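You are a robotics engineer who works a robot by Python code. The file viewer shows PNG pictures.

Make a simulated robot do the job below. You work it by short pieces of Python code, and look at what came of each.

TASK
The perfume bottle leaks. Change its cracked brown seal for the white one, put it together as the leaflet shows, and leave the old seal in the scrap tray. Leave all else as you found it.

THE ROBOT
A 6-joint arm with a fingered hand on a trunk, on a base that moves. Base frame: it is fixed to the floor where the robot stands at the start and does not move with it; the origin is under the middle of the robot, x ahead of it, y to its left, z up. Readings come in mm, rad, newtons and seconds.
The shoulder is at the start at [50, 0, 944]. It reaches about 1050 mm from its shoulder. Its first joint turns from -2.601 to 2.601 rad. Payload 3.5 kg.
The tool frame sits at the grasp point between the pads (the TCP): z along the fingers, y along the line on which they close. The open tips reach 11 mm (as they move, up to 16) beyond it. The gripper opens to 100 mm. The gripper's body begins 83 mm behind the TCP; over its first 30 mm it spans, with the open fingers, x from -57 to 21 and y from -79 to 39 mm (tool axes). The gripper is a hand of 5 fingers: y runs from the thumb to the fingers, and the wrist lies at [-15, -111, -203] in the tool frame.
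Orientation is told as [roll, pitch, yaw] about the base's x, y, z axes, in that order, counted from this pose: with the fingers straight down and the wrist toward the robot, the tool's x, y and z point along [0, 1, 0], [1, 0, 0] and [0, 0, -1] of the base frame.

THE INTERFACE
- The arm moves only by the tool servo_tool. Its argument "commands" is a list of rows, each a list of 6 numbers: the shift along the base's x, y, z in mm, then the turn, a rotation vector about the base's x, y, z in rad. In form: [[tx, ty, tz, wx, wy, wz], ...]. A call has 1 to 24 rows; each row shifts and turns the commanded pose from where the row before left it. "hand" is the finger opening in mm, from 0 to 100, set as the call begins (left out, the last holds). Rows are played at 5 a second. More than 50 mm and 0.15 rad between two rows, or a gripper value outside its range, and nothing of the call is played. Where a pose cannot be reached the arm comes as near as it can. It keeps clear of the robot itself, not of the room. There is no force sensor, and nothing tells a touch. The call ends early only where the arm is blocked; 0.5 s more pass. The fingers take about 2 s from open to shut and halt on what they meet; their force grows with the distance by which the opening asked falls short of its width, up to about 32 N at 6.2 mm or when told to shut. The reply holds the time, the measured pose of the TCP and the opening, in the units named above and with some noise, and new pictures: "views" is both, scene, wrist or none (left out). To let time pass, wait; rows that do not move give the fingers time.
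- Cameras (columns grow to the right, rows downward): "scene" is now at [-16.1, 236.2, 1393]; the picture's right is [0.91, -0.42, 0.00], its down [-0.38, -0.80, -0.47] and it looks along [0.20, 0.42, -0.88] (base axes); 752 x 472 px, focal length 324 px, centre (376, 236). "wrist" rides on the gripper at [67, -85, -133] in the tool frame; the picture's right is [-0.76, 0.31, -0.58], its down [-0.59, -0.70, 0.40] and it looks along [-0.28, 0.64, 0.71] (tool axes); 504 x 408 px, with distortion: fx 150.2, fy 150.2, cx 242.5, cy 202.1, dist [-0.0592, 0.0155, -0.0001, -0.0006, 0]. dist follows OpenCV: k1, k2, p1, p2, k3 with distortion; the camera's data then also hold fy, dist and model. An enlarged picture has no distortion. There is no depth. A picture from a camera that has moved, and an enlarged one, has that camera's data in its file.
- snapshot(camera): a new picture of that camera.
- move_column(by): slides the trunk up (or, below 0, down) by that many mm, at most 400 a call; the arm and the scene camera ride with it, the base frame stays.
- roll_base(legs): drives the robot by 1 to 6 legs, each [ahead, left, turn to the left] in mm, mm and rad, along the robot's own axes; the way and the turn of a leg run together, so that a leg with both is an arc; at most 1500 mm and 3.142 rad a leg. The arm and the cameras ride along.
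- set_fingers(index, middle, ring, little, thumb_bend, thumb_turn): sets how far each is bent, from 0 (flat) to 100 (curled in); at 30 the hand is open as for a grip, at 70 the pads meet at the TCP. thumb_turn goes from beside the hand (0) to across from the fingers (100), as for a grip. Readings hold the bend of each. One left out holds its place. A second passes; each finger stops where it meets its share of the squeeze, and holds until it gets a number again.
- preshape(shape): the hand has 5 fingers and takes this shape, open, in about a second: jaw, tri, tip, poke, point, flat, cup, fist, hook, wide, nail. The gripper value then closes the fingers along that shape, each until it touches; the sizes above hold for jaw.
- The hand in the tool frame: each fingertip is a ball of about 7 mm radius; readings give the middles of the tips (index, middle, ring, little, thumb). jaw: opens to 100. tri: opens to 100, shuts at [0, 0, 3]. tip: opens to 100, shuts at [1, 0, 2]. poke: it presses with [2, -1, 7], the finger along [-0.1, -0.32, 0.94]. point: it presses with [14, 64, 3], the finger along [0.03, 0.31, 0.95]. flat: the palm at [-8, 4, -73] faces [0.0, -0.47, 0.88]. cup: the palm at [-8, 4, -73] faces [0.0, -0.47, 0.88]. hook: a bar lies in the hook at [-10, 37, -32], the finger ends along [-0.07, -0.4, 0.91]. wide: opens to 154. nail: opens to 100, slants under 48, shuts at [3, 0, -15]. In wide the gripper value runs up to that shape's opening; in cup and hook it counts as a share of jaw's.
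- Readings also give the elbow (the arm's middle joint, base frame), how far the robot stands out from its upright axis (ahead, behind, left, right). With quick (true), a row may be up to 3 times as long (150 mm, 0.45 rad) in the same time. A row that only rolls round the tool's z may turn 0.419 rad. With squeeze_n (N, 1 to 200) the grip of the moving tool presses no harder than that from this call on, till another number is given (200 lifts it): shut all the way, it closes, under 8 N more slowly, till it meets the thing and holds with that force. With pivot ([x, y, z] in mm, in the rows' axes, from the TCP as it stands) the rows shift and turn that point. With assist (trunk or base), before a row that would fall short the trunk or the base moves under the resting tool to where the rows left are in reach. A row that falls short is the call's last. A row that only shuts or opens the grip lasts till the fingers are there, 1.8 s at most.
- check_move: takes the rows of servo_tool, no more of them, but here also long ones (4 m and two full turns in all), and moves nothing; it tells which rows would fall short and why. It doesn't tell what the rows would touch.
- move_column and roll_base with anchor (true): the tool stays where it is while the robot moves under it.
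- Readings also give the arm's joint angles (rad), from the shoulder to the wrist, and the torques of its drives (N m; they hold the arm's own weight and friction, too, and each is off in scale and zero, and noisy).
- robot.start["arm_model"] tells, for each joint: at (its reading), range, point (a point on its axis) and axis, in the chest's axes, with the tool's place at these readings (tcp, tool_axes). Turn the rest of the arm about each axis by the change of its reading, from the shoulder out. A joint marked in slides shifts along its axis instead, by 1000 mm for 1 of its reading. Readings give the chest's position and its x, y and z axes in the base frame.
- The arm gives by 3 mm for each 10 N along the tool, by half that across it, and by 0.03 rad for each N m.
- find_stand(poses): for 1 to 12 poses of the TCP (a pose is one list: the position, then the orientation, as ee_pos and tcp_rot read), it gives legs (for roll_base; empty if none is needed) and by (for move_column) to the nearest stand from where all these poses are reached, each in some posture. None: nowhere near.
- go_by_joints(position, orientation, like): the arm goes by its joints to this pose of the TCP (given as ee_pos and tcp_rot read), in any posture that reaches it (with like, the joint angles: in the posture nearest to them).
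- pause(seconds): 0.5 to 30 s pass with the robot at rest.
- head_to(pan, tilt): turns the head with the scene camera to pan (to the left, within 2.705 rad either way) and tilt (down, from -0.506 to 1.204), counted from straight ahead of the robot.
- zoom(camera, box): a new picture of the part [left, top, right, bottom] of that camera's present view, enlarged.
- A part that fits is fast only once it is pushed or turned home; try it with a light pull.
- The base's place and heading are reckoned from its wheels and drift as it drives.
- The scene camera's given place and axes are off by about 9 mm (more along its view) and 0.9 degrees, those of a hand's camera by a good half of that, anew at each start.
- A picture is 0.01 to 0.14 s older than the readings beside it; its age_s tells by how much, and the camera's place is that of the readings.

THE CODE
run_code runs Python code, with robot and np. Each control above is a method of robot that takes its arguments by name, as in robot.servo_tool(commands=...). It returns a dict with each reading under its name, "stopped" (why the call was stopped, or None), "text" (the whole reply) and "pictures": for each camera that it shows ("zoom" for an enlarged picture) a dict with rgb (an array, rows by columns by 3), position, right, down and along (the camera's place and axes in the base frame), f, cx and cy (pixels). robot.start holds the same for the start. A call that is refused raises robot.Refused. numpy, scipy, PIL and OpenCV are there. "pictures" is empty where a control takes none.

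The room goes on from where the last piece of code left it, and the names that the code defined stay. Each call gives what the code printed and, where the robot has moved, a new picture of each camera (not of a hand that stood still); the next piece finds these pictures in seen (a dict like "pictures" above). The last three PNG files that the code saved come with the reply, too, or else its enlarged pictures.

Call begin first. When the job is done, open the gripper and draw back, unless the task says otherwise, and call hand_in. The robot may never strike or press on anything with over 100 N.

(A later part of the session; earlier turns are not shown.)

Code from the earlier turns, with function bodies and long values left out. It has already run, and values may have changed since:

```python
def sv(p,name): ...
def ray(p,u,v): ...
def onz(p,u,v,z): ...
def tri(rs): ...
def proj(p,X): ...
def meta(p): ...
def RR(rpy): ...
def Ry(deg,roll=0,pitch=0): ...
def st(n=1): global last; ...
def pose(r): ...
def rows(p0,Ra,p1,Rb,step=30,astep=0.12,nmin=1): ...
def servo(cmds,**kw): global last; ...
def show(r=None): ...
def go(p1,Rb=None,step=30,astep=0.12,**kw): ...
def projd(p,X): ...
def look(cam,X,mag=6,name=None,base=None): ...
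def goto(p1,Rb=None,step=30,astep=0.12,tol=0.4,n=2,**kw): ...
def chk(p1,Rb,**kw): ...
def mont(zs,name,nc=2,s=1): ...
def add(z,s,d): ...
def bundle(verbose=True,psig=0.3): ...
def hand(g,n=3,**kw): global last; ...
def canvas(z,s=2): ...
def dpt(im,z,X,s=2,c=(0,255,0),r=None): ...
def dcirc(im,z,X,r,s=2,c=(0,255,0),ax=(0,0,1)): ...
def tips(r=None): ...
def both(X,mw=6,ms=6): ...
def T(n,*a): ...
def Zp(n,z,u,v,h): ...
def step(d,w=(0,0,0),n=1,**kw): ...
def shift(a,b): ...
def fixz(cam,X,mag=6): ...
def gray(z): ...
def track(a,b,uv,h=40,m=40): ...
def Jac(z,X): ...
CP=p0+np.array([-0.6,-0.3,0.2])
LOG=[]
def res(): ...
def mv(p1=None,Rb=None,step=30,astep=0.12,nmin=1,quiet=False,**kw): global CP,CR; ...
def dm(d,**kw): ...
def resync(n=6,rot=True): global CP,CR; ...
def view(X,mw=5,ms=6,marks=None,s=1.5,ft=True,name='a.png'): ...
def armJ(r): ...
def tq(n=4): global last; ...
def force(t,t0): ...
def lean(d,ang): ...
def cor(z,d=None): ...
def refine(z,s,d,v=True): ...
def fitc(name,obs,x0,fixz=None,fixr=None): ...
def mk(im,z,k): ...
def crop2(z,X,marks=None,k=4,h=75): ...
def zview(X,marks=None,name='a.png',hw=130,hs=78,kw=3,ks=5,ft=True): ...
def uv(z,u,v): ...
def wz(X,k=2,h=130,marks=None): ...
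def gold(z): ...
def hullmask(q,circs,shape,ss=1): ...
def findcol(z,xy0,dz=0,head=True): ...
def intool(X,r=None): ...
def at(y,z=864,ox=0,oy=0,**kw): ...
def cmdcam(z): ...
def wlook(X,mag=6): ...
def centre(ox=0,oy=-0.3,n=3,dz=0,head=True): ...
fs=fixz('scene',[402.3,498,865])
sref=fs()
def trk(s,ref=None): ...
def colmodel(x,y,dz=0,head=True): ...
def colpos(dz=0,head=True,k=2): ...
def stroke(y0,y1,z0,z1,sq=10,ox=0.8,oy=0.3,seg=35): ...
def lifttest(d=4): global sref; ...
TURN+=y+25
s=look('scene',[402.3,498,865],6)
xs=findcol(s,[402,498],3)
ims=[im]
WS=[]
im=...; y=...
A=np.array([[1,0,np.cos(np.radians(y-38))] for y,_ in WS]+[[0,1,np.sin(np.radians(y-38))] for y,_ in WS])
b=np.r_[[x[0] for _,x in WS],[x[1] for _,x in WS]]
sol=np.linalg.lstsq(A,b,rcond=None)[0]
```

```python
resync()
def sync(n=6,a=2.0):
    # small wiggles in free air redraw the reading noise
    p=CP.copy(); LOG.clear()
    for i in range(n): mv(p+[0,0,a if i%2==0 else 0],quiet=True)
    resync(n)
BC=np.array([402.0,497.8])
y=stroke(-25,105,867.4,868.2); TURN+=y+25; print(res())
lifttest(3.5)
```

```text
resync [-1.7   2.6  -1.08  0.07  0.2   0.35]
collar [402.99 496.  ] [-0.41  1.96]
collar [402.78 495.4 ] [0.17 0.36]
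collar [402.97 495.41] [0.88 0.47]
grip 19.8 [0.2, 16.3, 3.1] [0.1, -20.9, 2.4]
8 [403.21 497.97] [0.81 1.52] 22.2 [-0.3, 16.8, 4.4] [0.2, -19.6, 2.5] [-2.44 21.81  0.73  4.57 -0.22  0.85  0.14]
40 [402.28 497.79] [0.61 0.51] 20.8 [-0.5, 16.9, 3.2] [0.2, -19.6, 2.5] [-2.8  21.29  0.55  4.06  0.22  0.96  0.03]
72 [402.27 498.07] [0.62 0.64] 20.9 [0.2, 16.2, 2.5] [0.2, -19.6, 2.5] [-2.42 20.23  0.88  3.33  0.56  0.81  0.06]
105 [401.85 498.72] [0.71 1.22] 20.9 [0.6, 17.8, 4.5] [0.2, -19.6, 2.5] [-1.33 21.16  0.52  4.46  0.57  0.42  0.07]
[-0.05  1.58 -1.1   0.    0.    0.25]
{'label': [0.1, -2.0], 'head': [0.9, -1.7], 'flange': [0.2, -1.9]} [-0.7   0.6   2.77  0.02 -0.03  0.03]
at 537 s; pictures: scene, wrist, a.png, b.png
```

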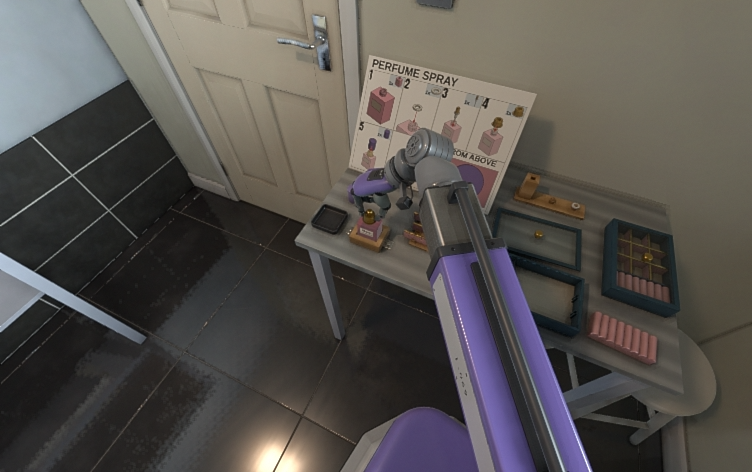

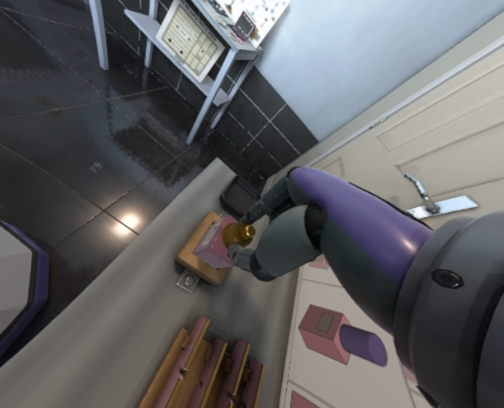

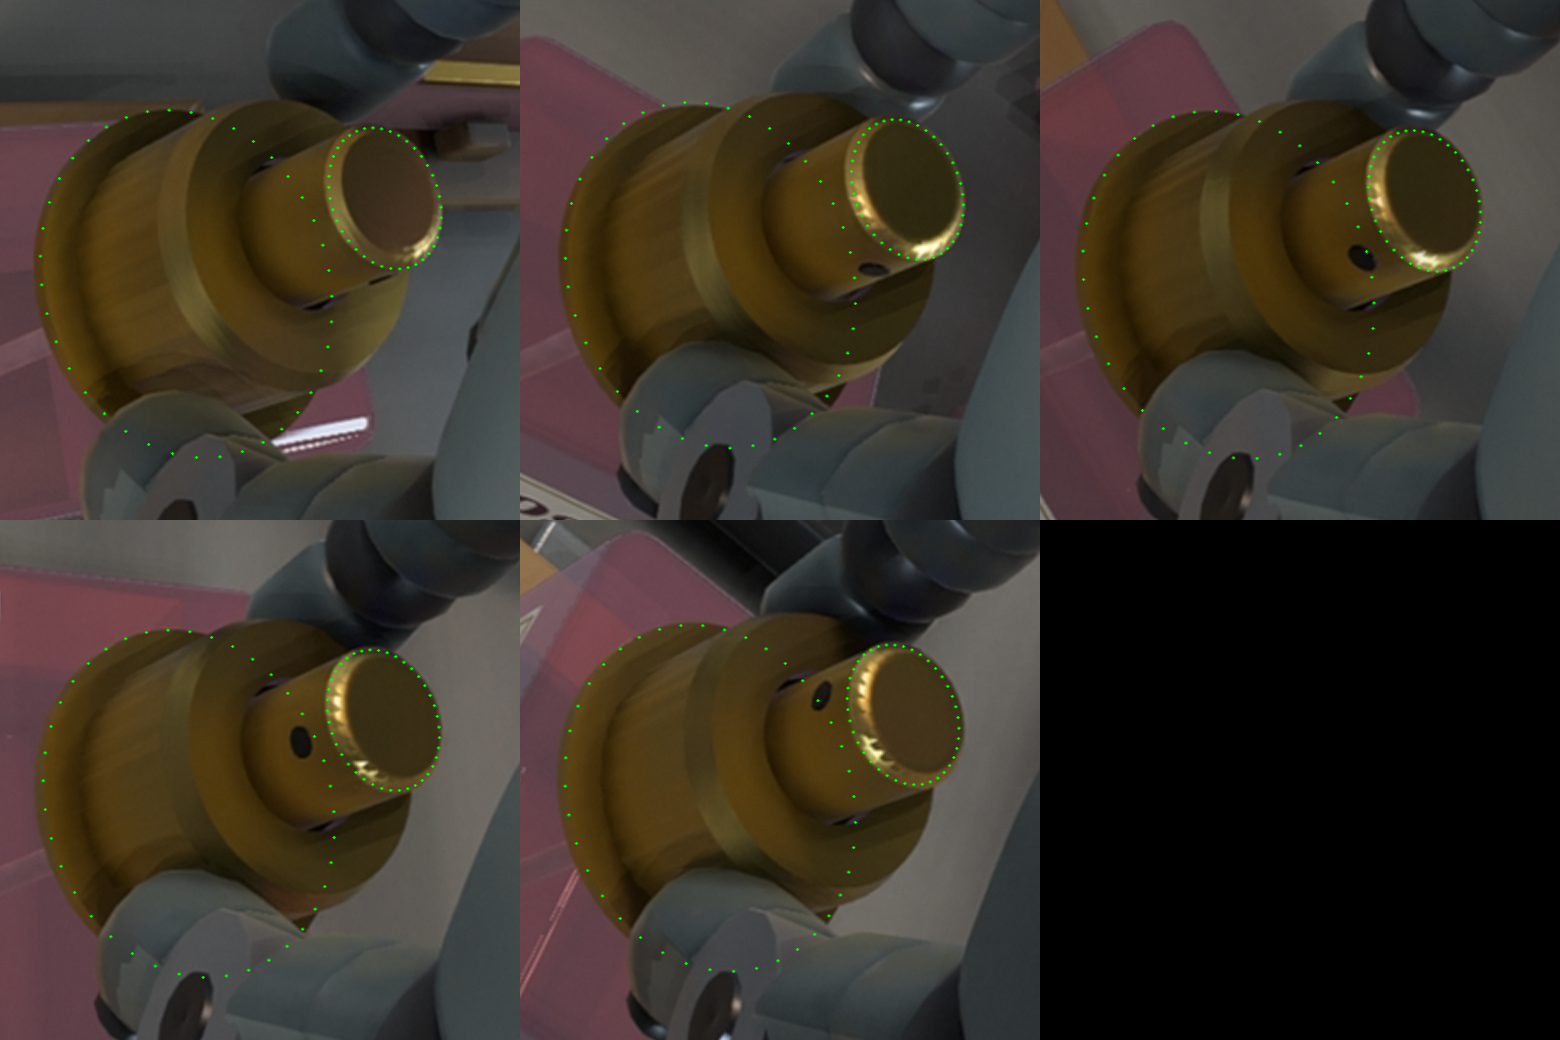

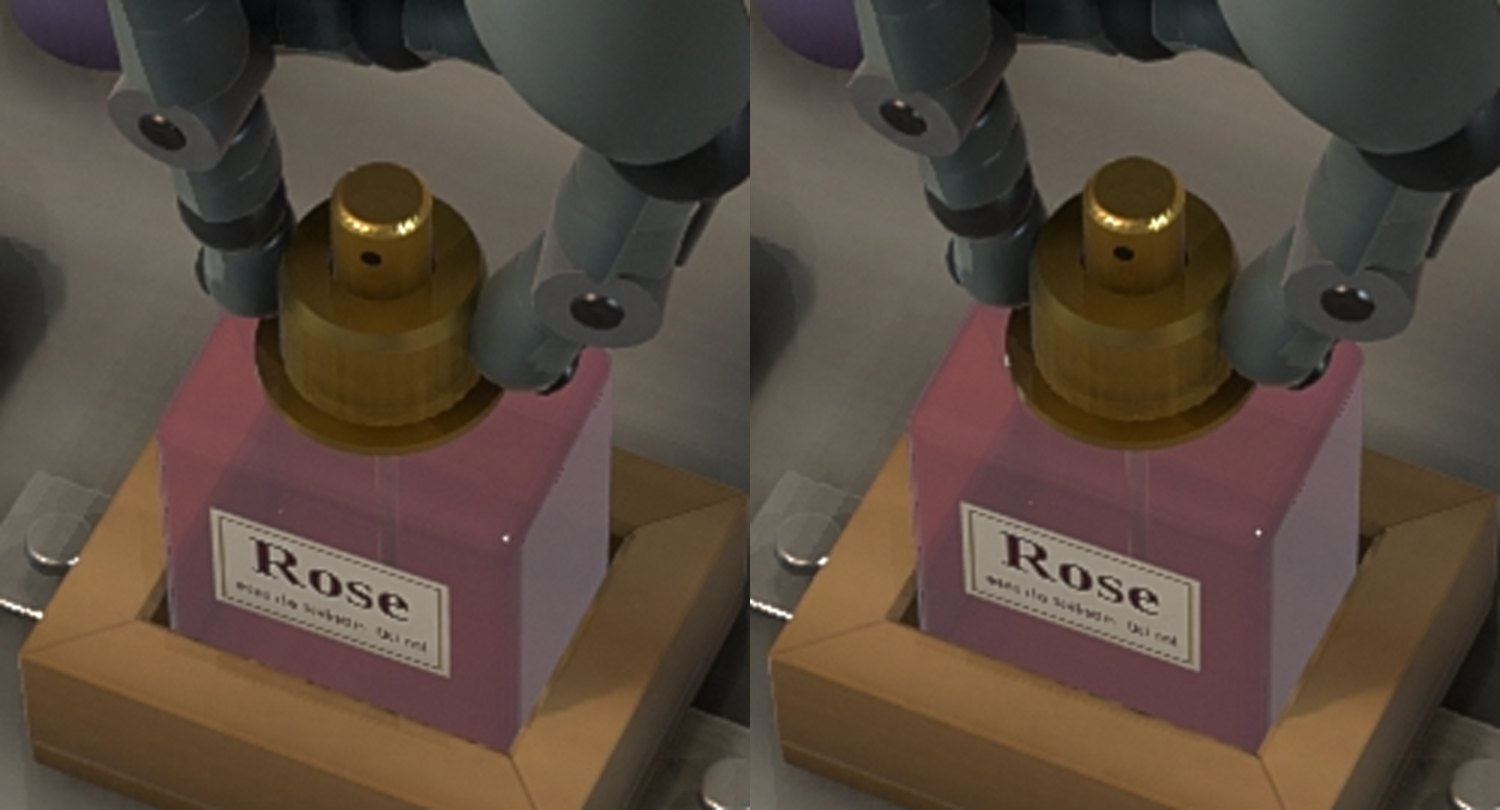

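```python
dm([0,0,-3.5],step=1.5,quiet=True)
y=stroke(-25,105,868.0,868.9); TURN+=y+25; print(res())
lifttest(3.5)
```

```text
collar [403.99 495.  ] [-0.9   3.29]
collar [404.18 494.2 ] [0.16 0.81]
collar [404.17 495.01] [ 1.52 -0.05]
grip 21.5 [1.2, 17.0, 4.5] [-0.3, -20.5, 3.8]
8 [404.01 496.97] [-0.29  2.18] 21.6 [0.3, 17.3, 4.0] [0.8, -18.7, 2.8] [-2.96 20.56  0.51  4.49 -0.09  0.69  0.18]
40 [404.28 497.59] [-0.83  1.92] 21.7 [0.3, 17.3, 4.0] [-0.1, -19.2, 2.7] [-1.97 19.73  0.13  4.16  0.19  1.15  0.09]
72 [404.07 498.87] [-0.85  1.95] 26.0 [0.7, 19.0, 2.8] [-0.1, -19.2, 2.7] [-2.42 20.62  0.26  6.21  0.67  1.09  0.11]
105 [403.25 499.72] [-0.9   1.83] 24.2 [0.9, 16.6, 2.9] [-0.2, -19.3, 2.0] [-3.16 21.36  0.75  4.18  0.9   0.78  0.13]
[-0.25  1.18 -2.8   0.11  0.03 -0.15]
{'label': [-0.4, -1.8], 'head': [-2.9, -2.9], 'flange': [-0.1, -2.2]} [-0.45 -2.58  4.33 -0.04 -0.01 -0.01]
at 560 s; pictures: scene, wrist, a.png, b.png
```

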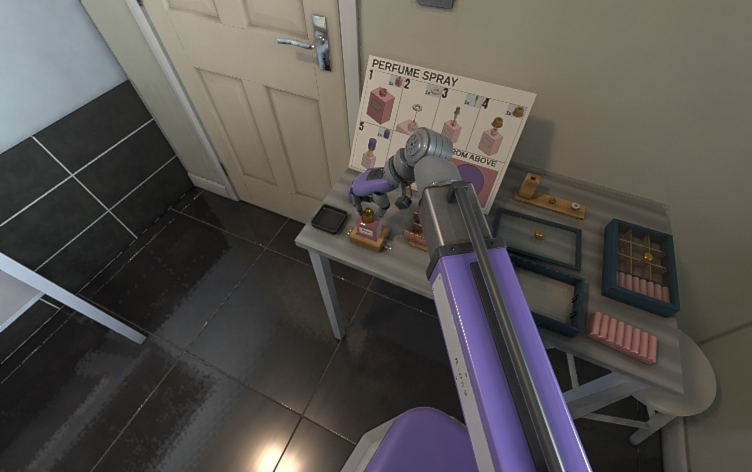

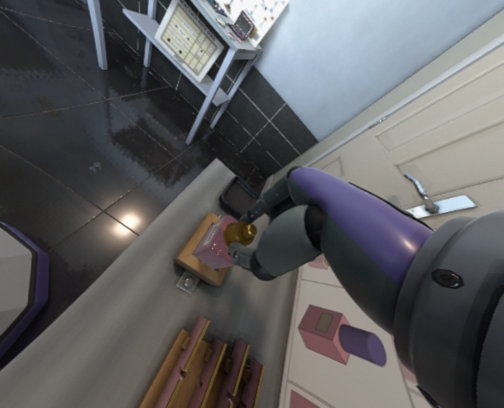

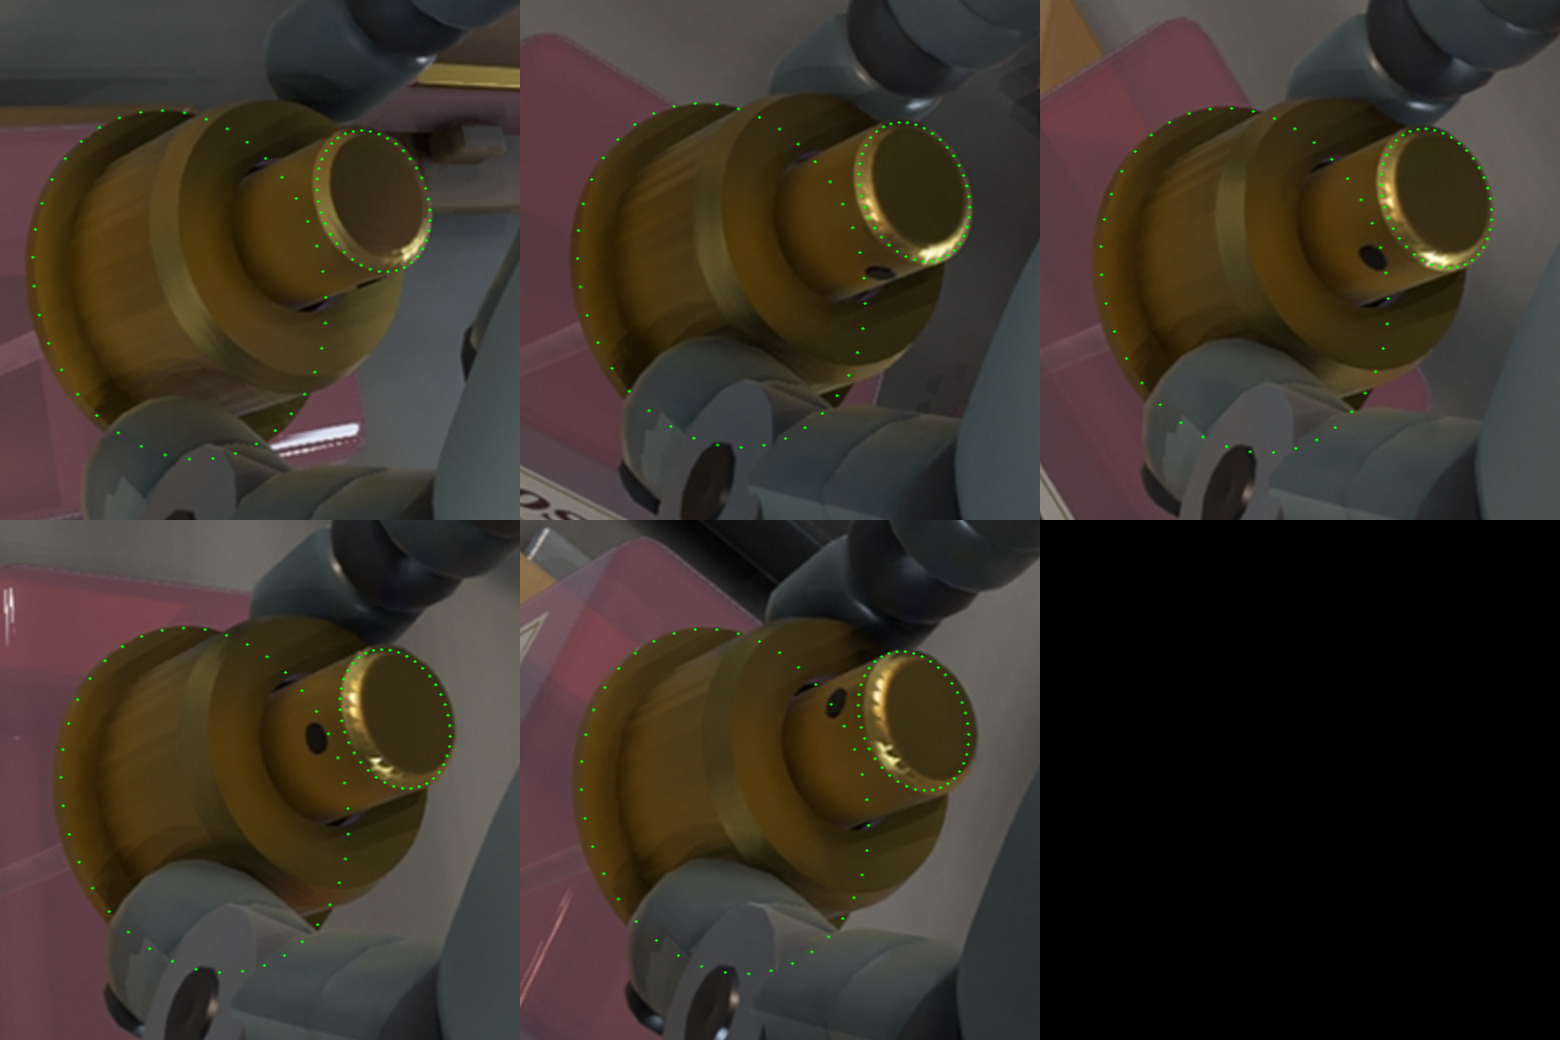

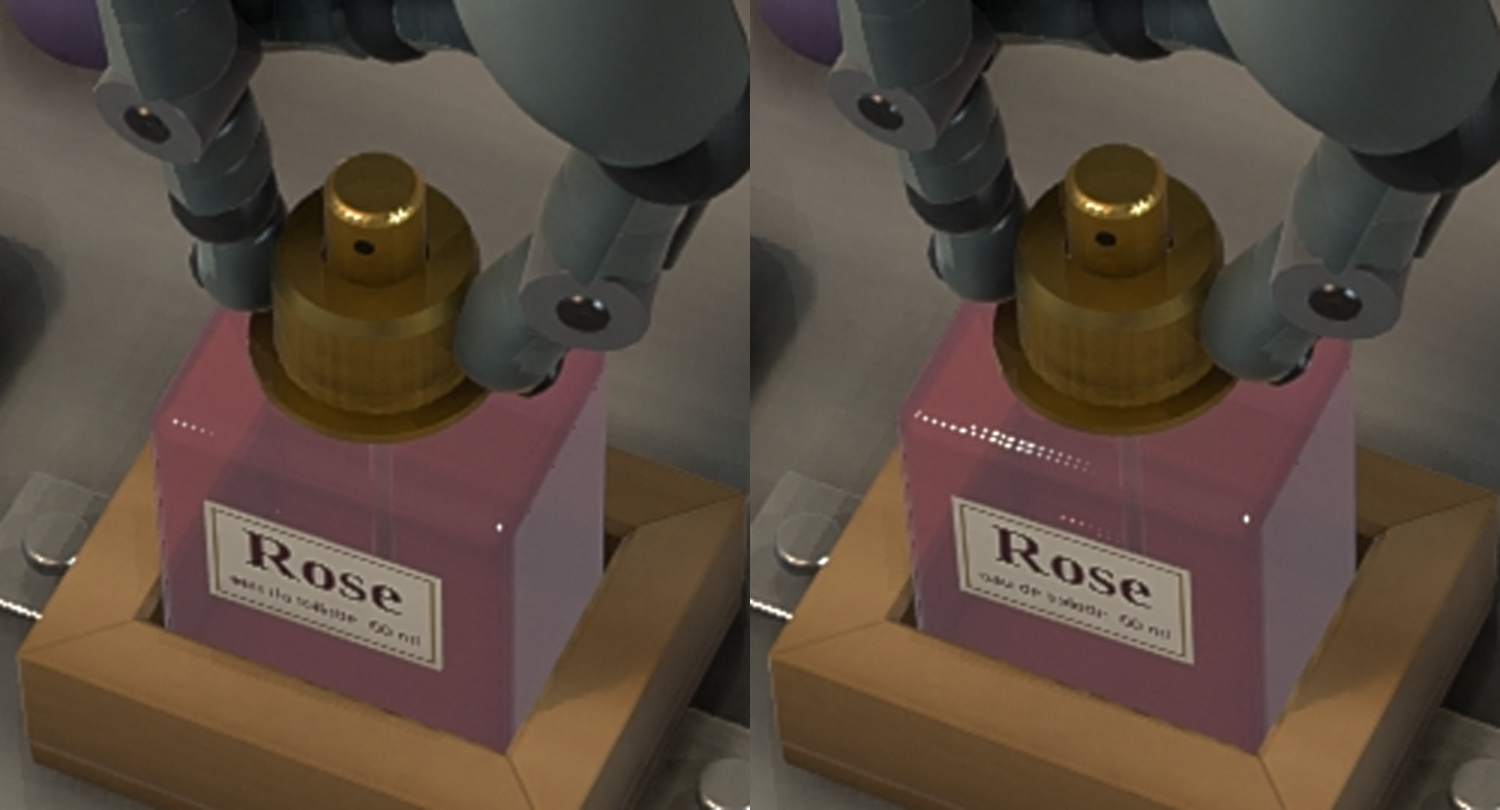

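```python
def back(y0,y1,z):
    hand(34,3); hand(42,2); LOG.clear()
    for y in np.linspace(y0,y1,7)[1:]: at(y,z,0.8,0.3,quiet=True)
    resync()
dm([0,0,-3.5],step=1.5,quiet=True)
back(105,-25,868.4)
y=stroke(-25,105,868.4,869.2); TURN+=y+25; print(res())
lifttest(4)
```

```text
resync [-0.87  0.45 -0.13  0.24 -0.03  0.09]
collar [404.59 494.6 ] [-1.  4.]
collar [404.38 494.6 ] [0.71 0.11]
grip 19.7 [1.1, 14.9, 2.6] [0.0, -20.4, 2.8]
8 [402.81 497.97] [0.86 1.12] 20.0 [-0.2, 15.8, 2.8] [0.5, -19.7, 3.0] [-3.81 18.44  0.58  5.62  0.4   0.91  0.12]
40 [402.68 498.19] [0.66 1.08] 20.0 [-0.2, 15.8, 2.8] [-0.5, -20.2, 2.8] [-3.07 18.42 -0.27  4.5   0.41  0.87  0.05]
72 [402.67 498.07] [0.24 0.76] 19.9 [-0.2, 15.8, 2.8] [-0.5, -20.2, 2.8] [-2.2  18.2   0.3   4.3   0.67  0.61  0.15]
105 [401.25 498.52] [1.34 1.19] 19.9 [-0.2, 15.8, 2.8] [2.0, -20.2, 3.3] [-1.91 18.73  0.09  4.07  0.68  0.4   0.12]
[ 0.15  2.08 -1.    0.3  -0.22 -0.15]
{'label': [1.0, -4.1], 'head': [0.6, -6.3], 'flange': [1.8, -5.2]} [ 0.01 -0.8   6.17 -0.04 -0.04  0.02]
at 588 s; pictures: scene, wrist, a.png, b.png
```

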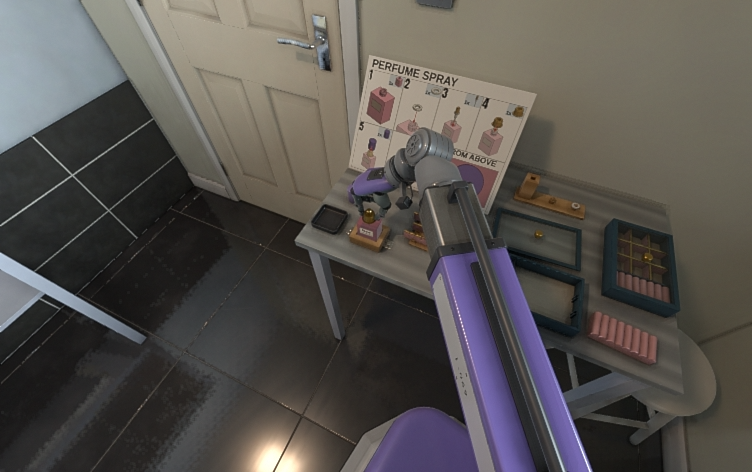

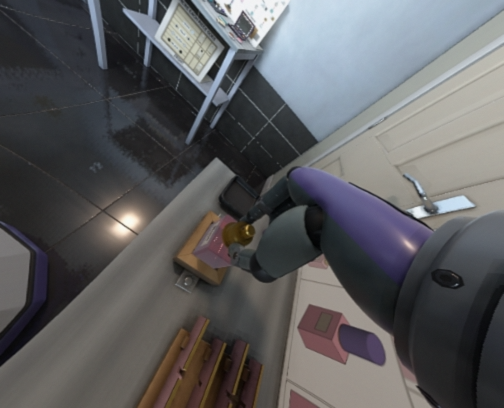

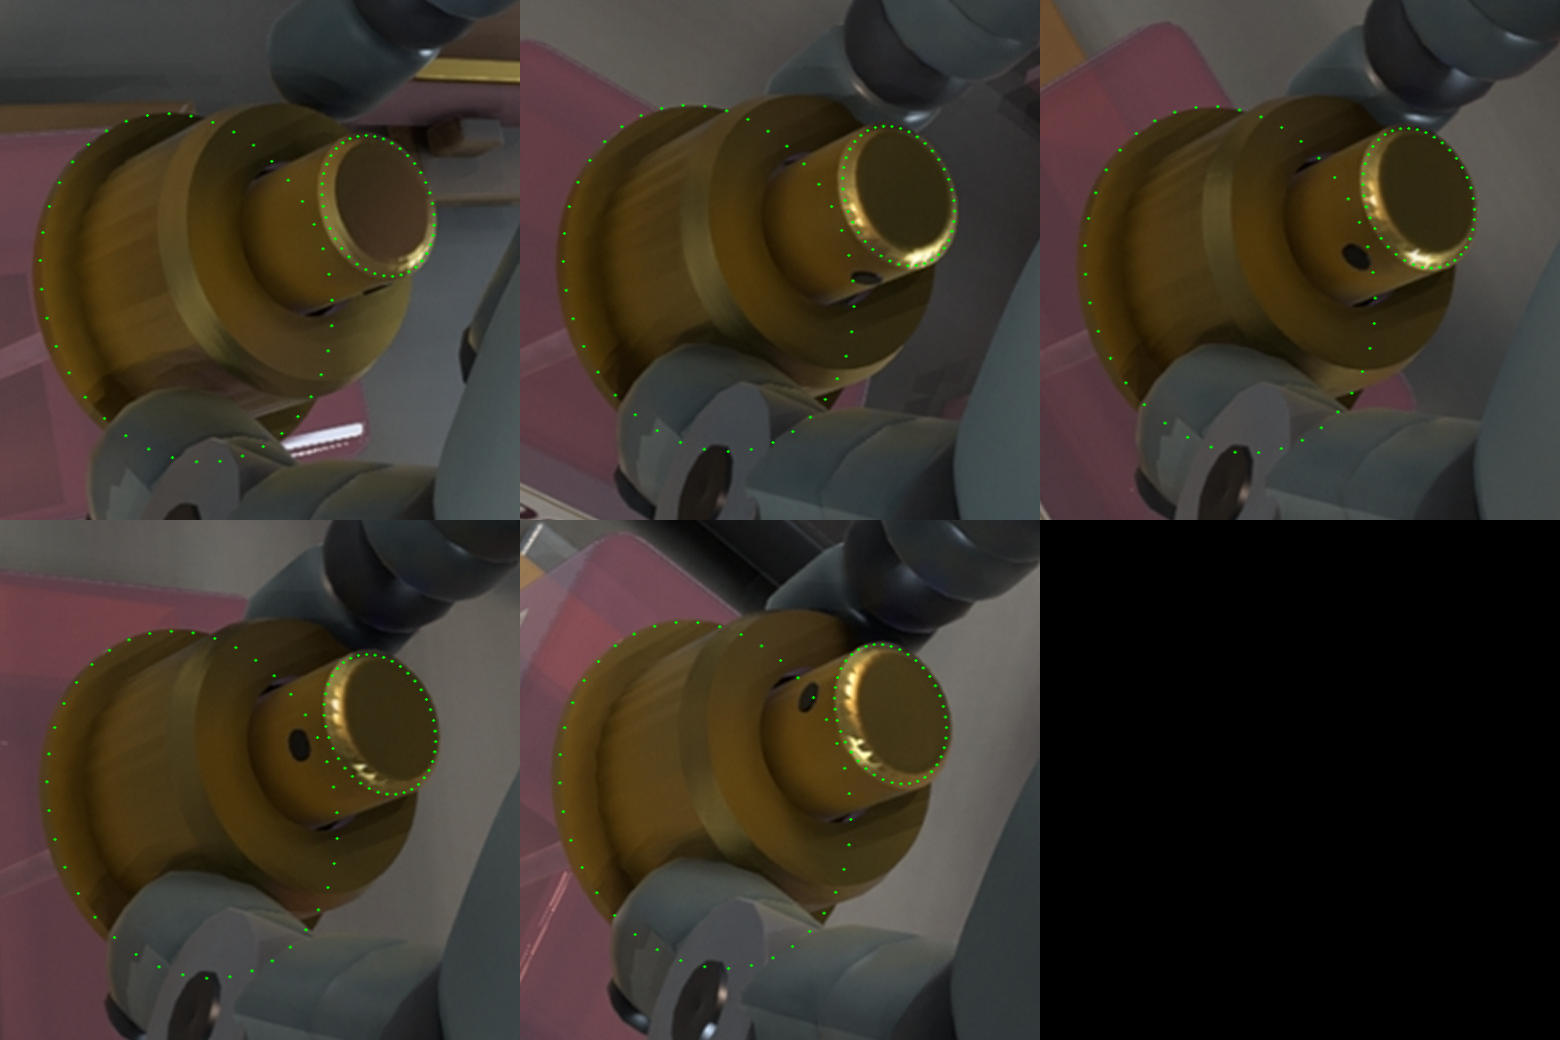

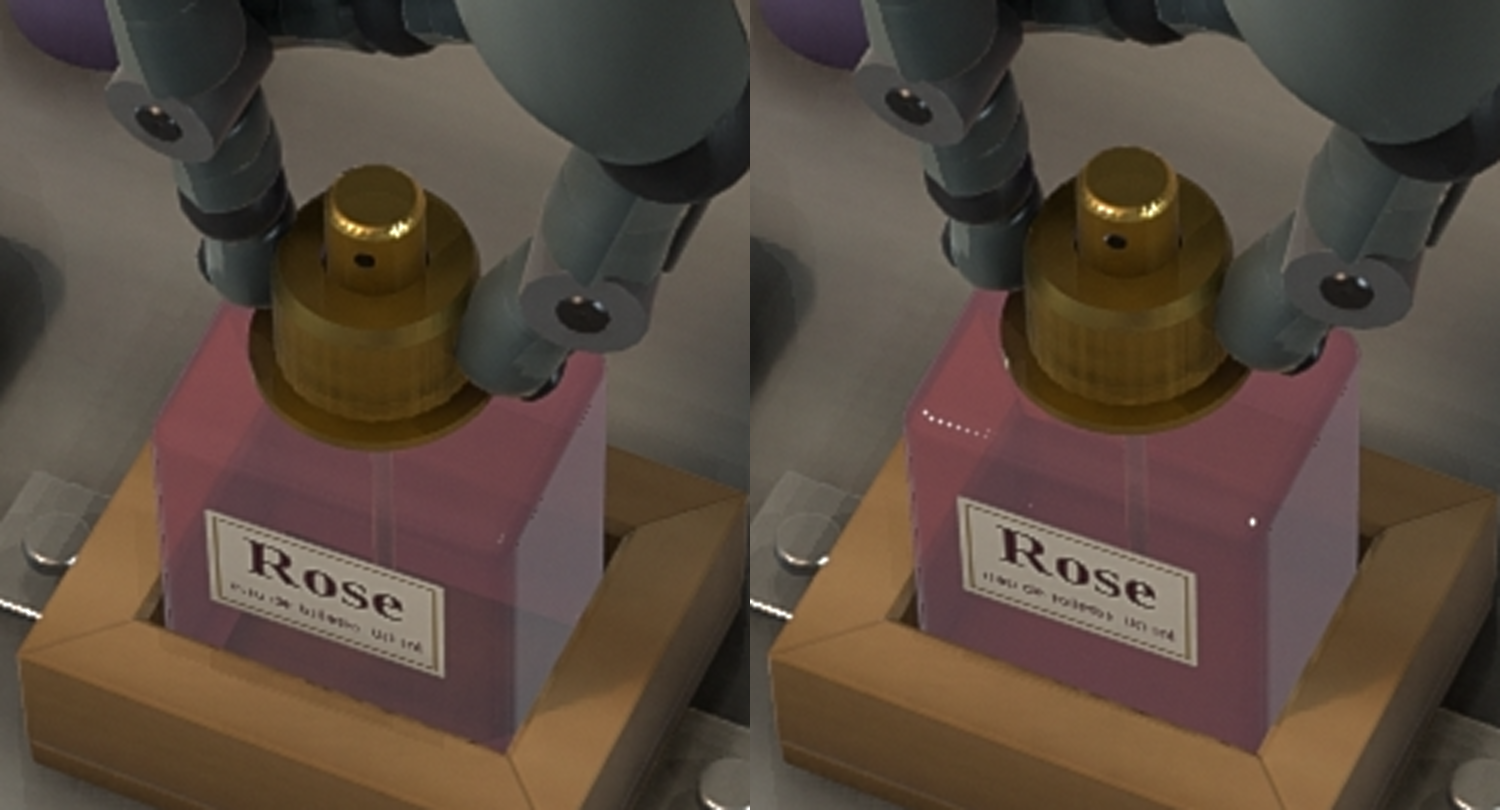

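```python
dm([0,0,-3.5],step=1.5,quiet=True)
back(105,-25,869.2)
y=stroke(-25,105,869.2,870.4); TURN+=y+25; print(res())
lifttest(4)
```

```text
resync [ 0.16  0.71 -1.95 -0.04 -0.15 -0.13]
collar [402.99 494.6 ] [-1.68  2.55]
collar [403.58 494.4 ] [0.87 0.92]
collar [403.97 494.41] [0.97 0.65]
grip 24.6 [-0.1, 15.7, 3.3] [-0.2, -20.7, 2.7]
8 [402.81 499.37] [2.25 1.3 ] 24.1 [-0.1, 15.7, 3.3] [1.0, -19.1, 2.9] [-2.87 21.22  0.08  4.48 -0.04  0.61  0.1 ]
40 [402.08 499.39] [1.97 1.39] 24.4 [-0.1, 15.7, 3.3] [-0.4, -18.3, 3.0] [-3.26 20.38 -0.03  5.03  0.19  1.29  0.09]
72 [400.87 498.87] [2.2  0.98] 24.4 [-0.1, 15.7, 3.3] [-0.4, -18.3, 3.0] [-1.94 22.59  0.04  4.73  0.74  1.03  0.12]
105 [400.65 498.32] [1.97 1.15] 24.9 [-0.1, 15.7, 3.3] [-0.6, -19.1, 3.1] [-3.07 21.52  0.76  4.21  0.82  0.38  0.12]
[ 1.65 -0.12  0.9   0.06 -0.22 -0.03]
{'label': [-0.4, 0.1], 'head': [-2.2, 1.2], 'flange': [-3.5, -4.1]} [-0.16  0.14 -0.76  0.05  0.06  0.01]
at 623 s; pictures: scene, wrist, a.png, b.png
```

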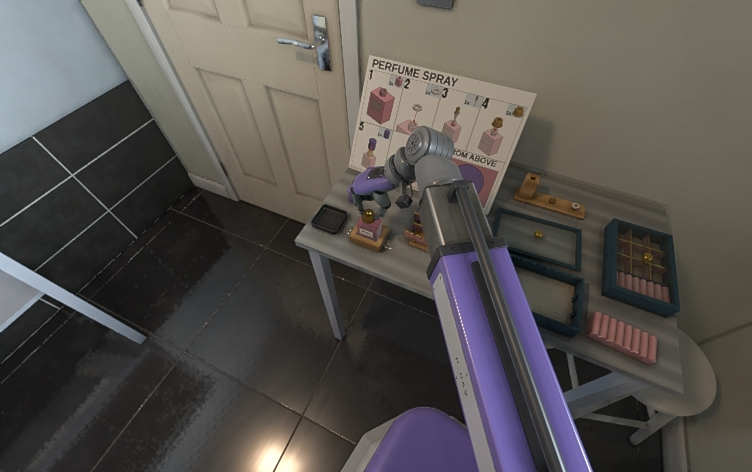

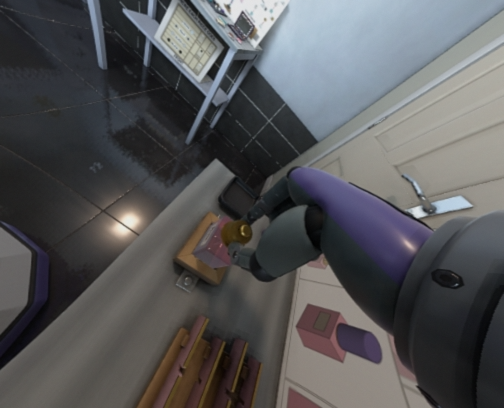

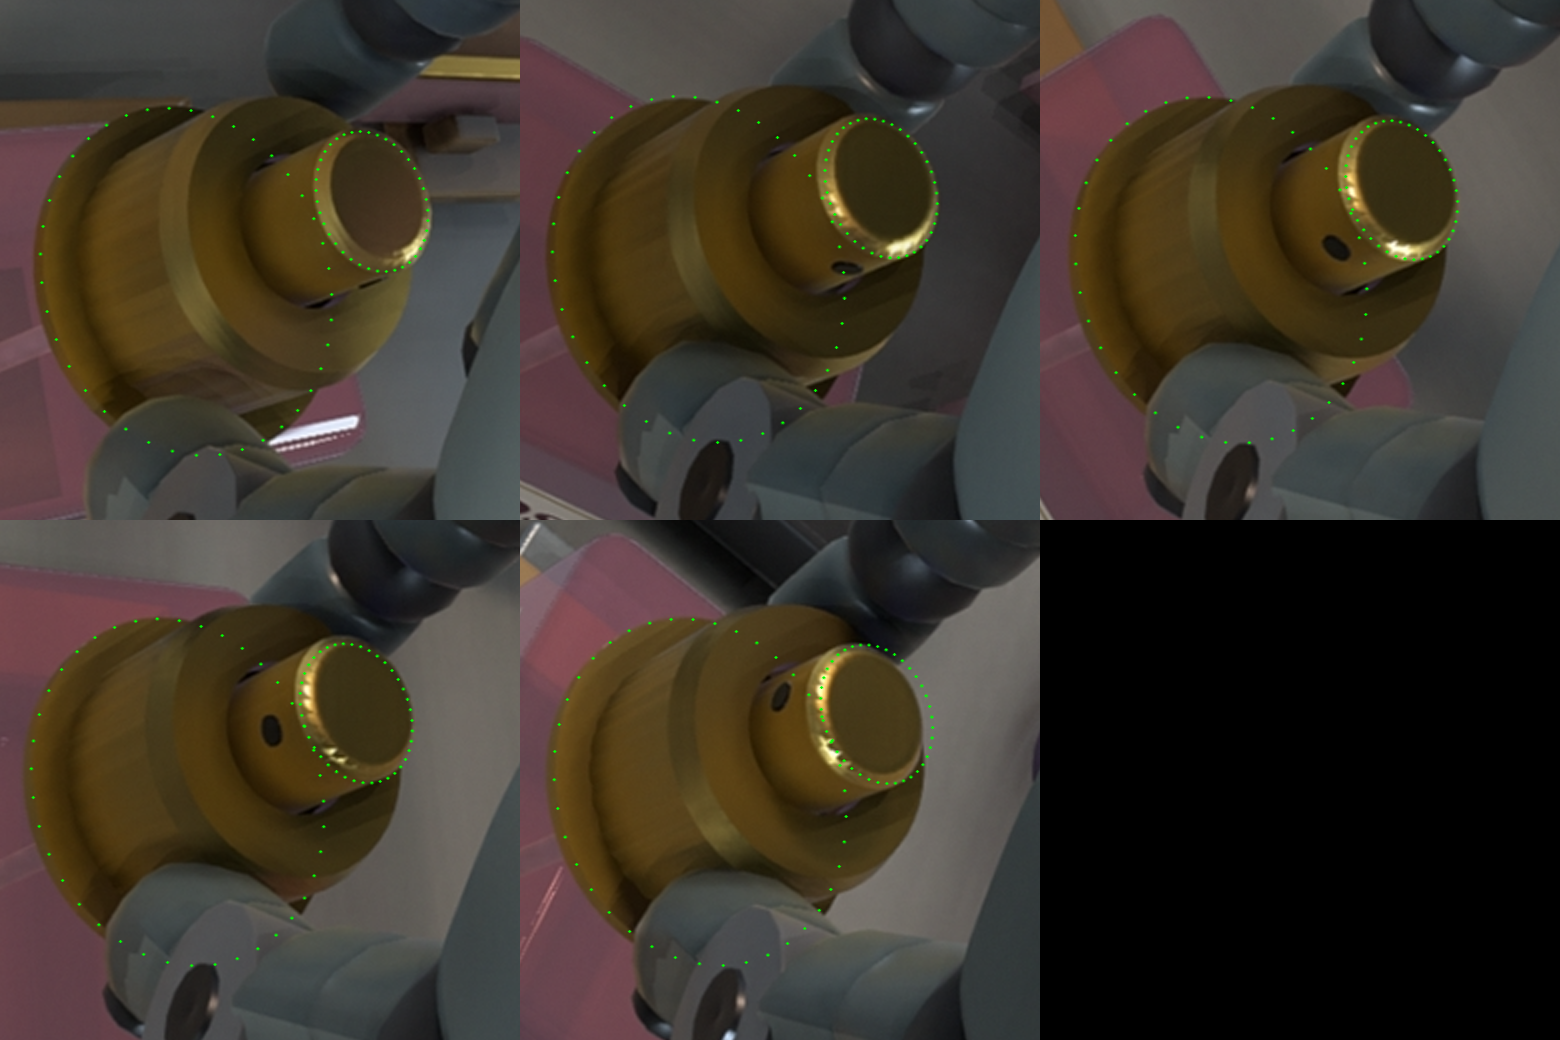

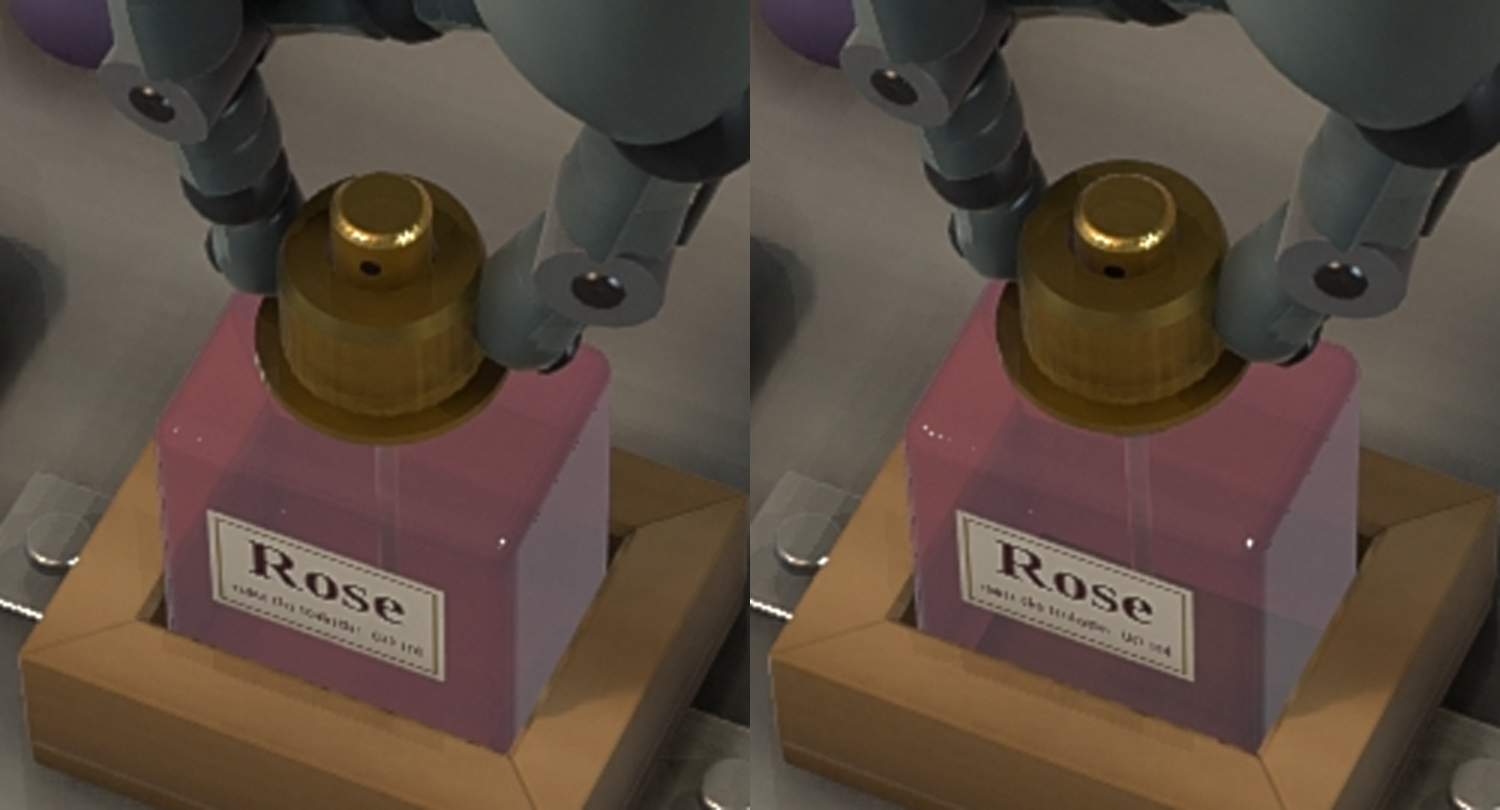

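```python
ims=[]
for i in range(6):
    dm([0,0,4 if i<4 else 8],step=2,quiet=True); s=fs(); print(CP[2],track(sref,s,(360,325),22,20),res()[:3]); ims.append(s['rgb'][110:380,260:490])
mont(ims,'a.png',3,2.2)
```

```text
878.4 [-0.38  0.11] [ 0.05  0.78 -0.3 ]
882.4 [-0.31  0.09] [0.55 0.88 0.6 ]
886.4 [-0.41  0.12] [-0.35  0.68  0.3 ]
890.4 [-0.4   0.12] [ 0.45  0.58 -0.3 ]
898.4 [-0.4   0.11] [0.05 1.68 0.  ]
906.4 [-0.33  0.1 ] [0.55 0.68 1.  ]
at 629 s; pictures: scene, wrist, a.png
```

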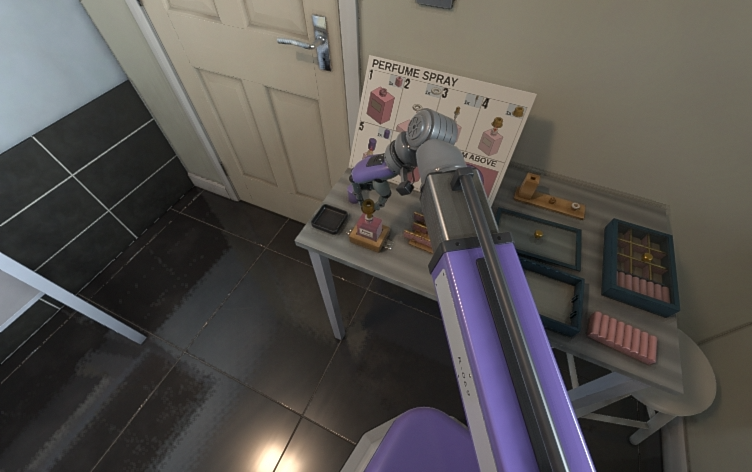

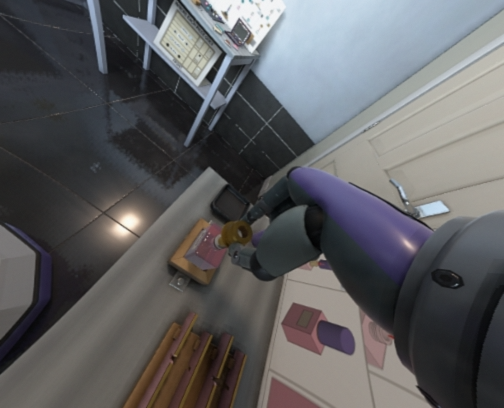

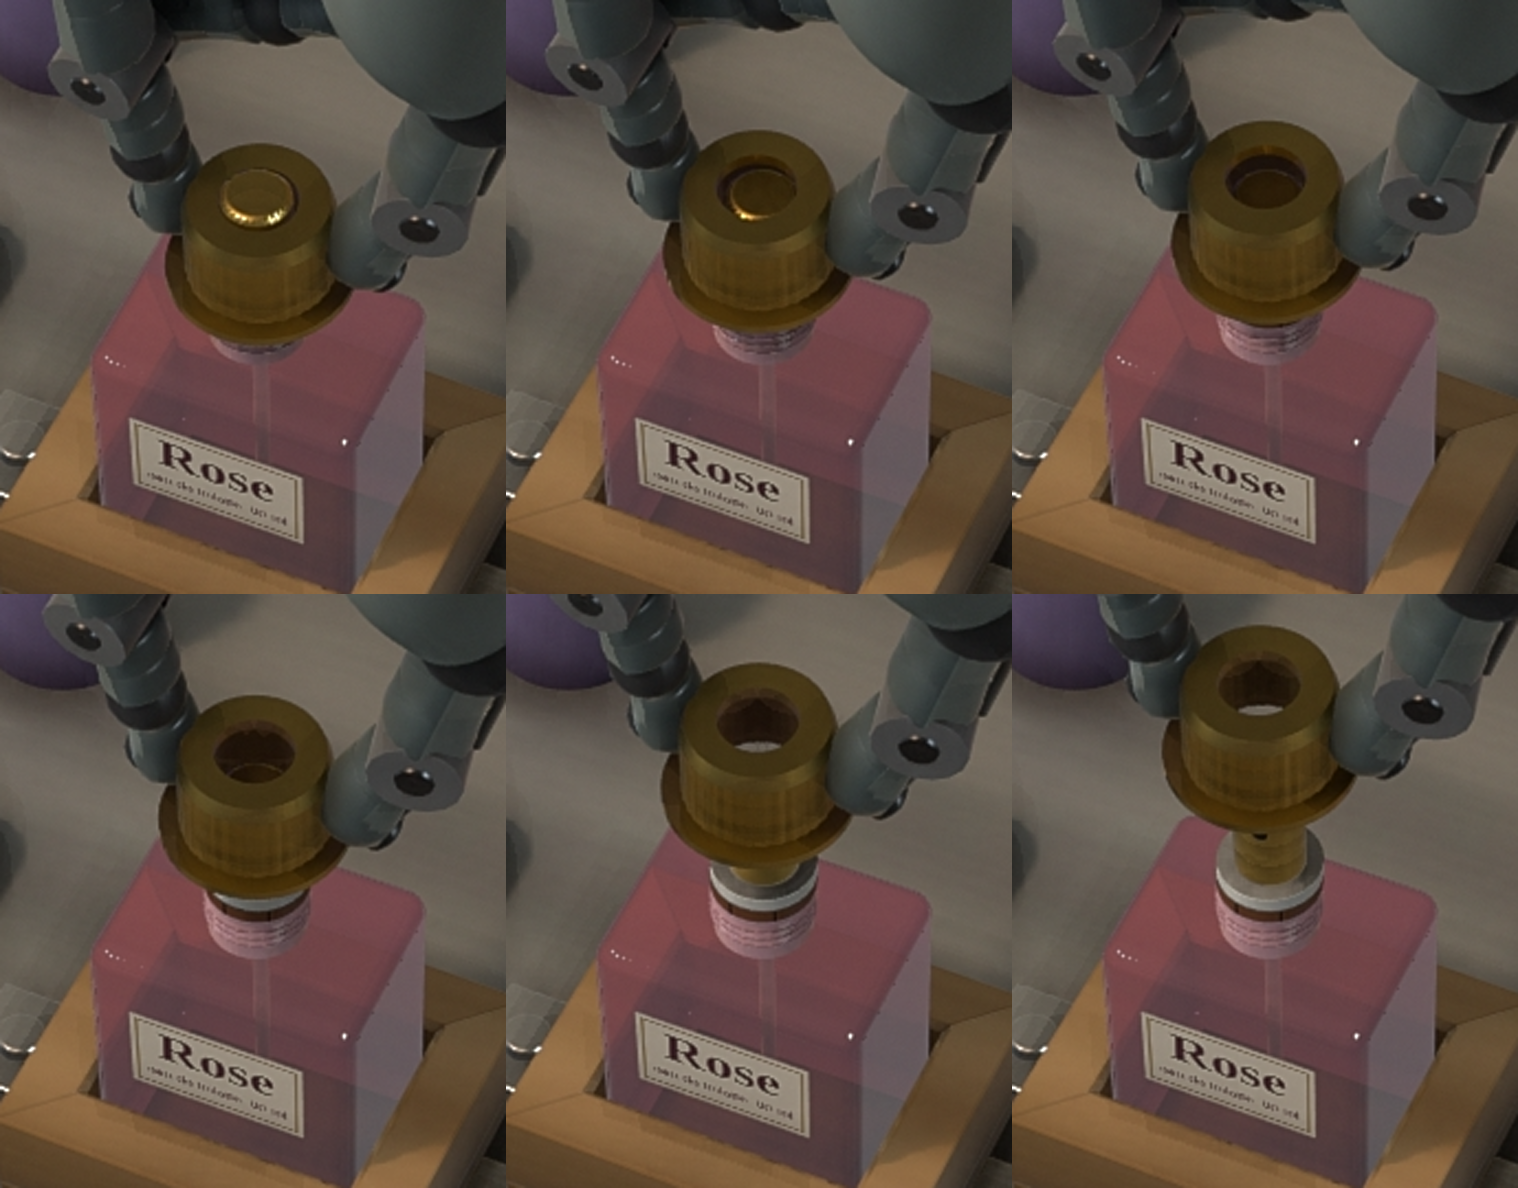

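```python
dm([0,0,15],step=8)
COLP=np.array([497.,525.])
mv([*COLP,CP[2]],Ry(101),step=20); mv([*COLP,805],step=15); dm([0,0,-2]); t0=tq()
for i in range(14):
    dm([0,0,-1.5 if i<3 else -1],quiet=True); F=force(tq(3),t0); print(CP[2],res()[2].round(1),F[:3])
    if F[2]<-1.8: break
w5,s5=view([*COLP,790],5,6,s=1.2,name='a.png')
```

```text
at [402.85 497.72 921.4 ] res [-0.35  0.98 -0.6   0.06 -0.22 -0.15] gap 24.4
at [497.  525.  921.4] res [-0.3  -0.7   0.9  -0.02 -0.18  0.07] gap 24.4
at [497. 525. 805.] res [-1.4  -0.6   1.   -0.02 -0.18  0.07] gap 24.4
at [497. 525. 803.] res [-0.5  -0.8   2.   -0.02 -0.18  0.07] gap 24.4
801.5 0.9 [-0.06 -0.62  0.75]
800.0 1.3 [-0.11 -0.78  0.52]
798.5 2.4 [-0.2  -0.71  0.57]
797.5 1.8 [-0.12 -0.44  0.64]
796.5 2.0 [-0.02 -0.62  0.56]
795.5 1.2 [-0.14 -0.82  0.48]
794.5 0.9 [-0.15 -0.61  0.48]
793.5 1.6 [-0.17 -0.18 -0.17]
792.5 1.3 [-0.35 -0.55 -0.17]
791.5 2.5 [-0.09  0.46 -2.18]
at 650 s; pictures: scene, wrist, a.png
```

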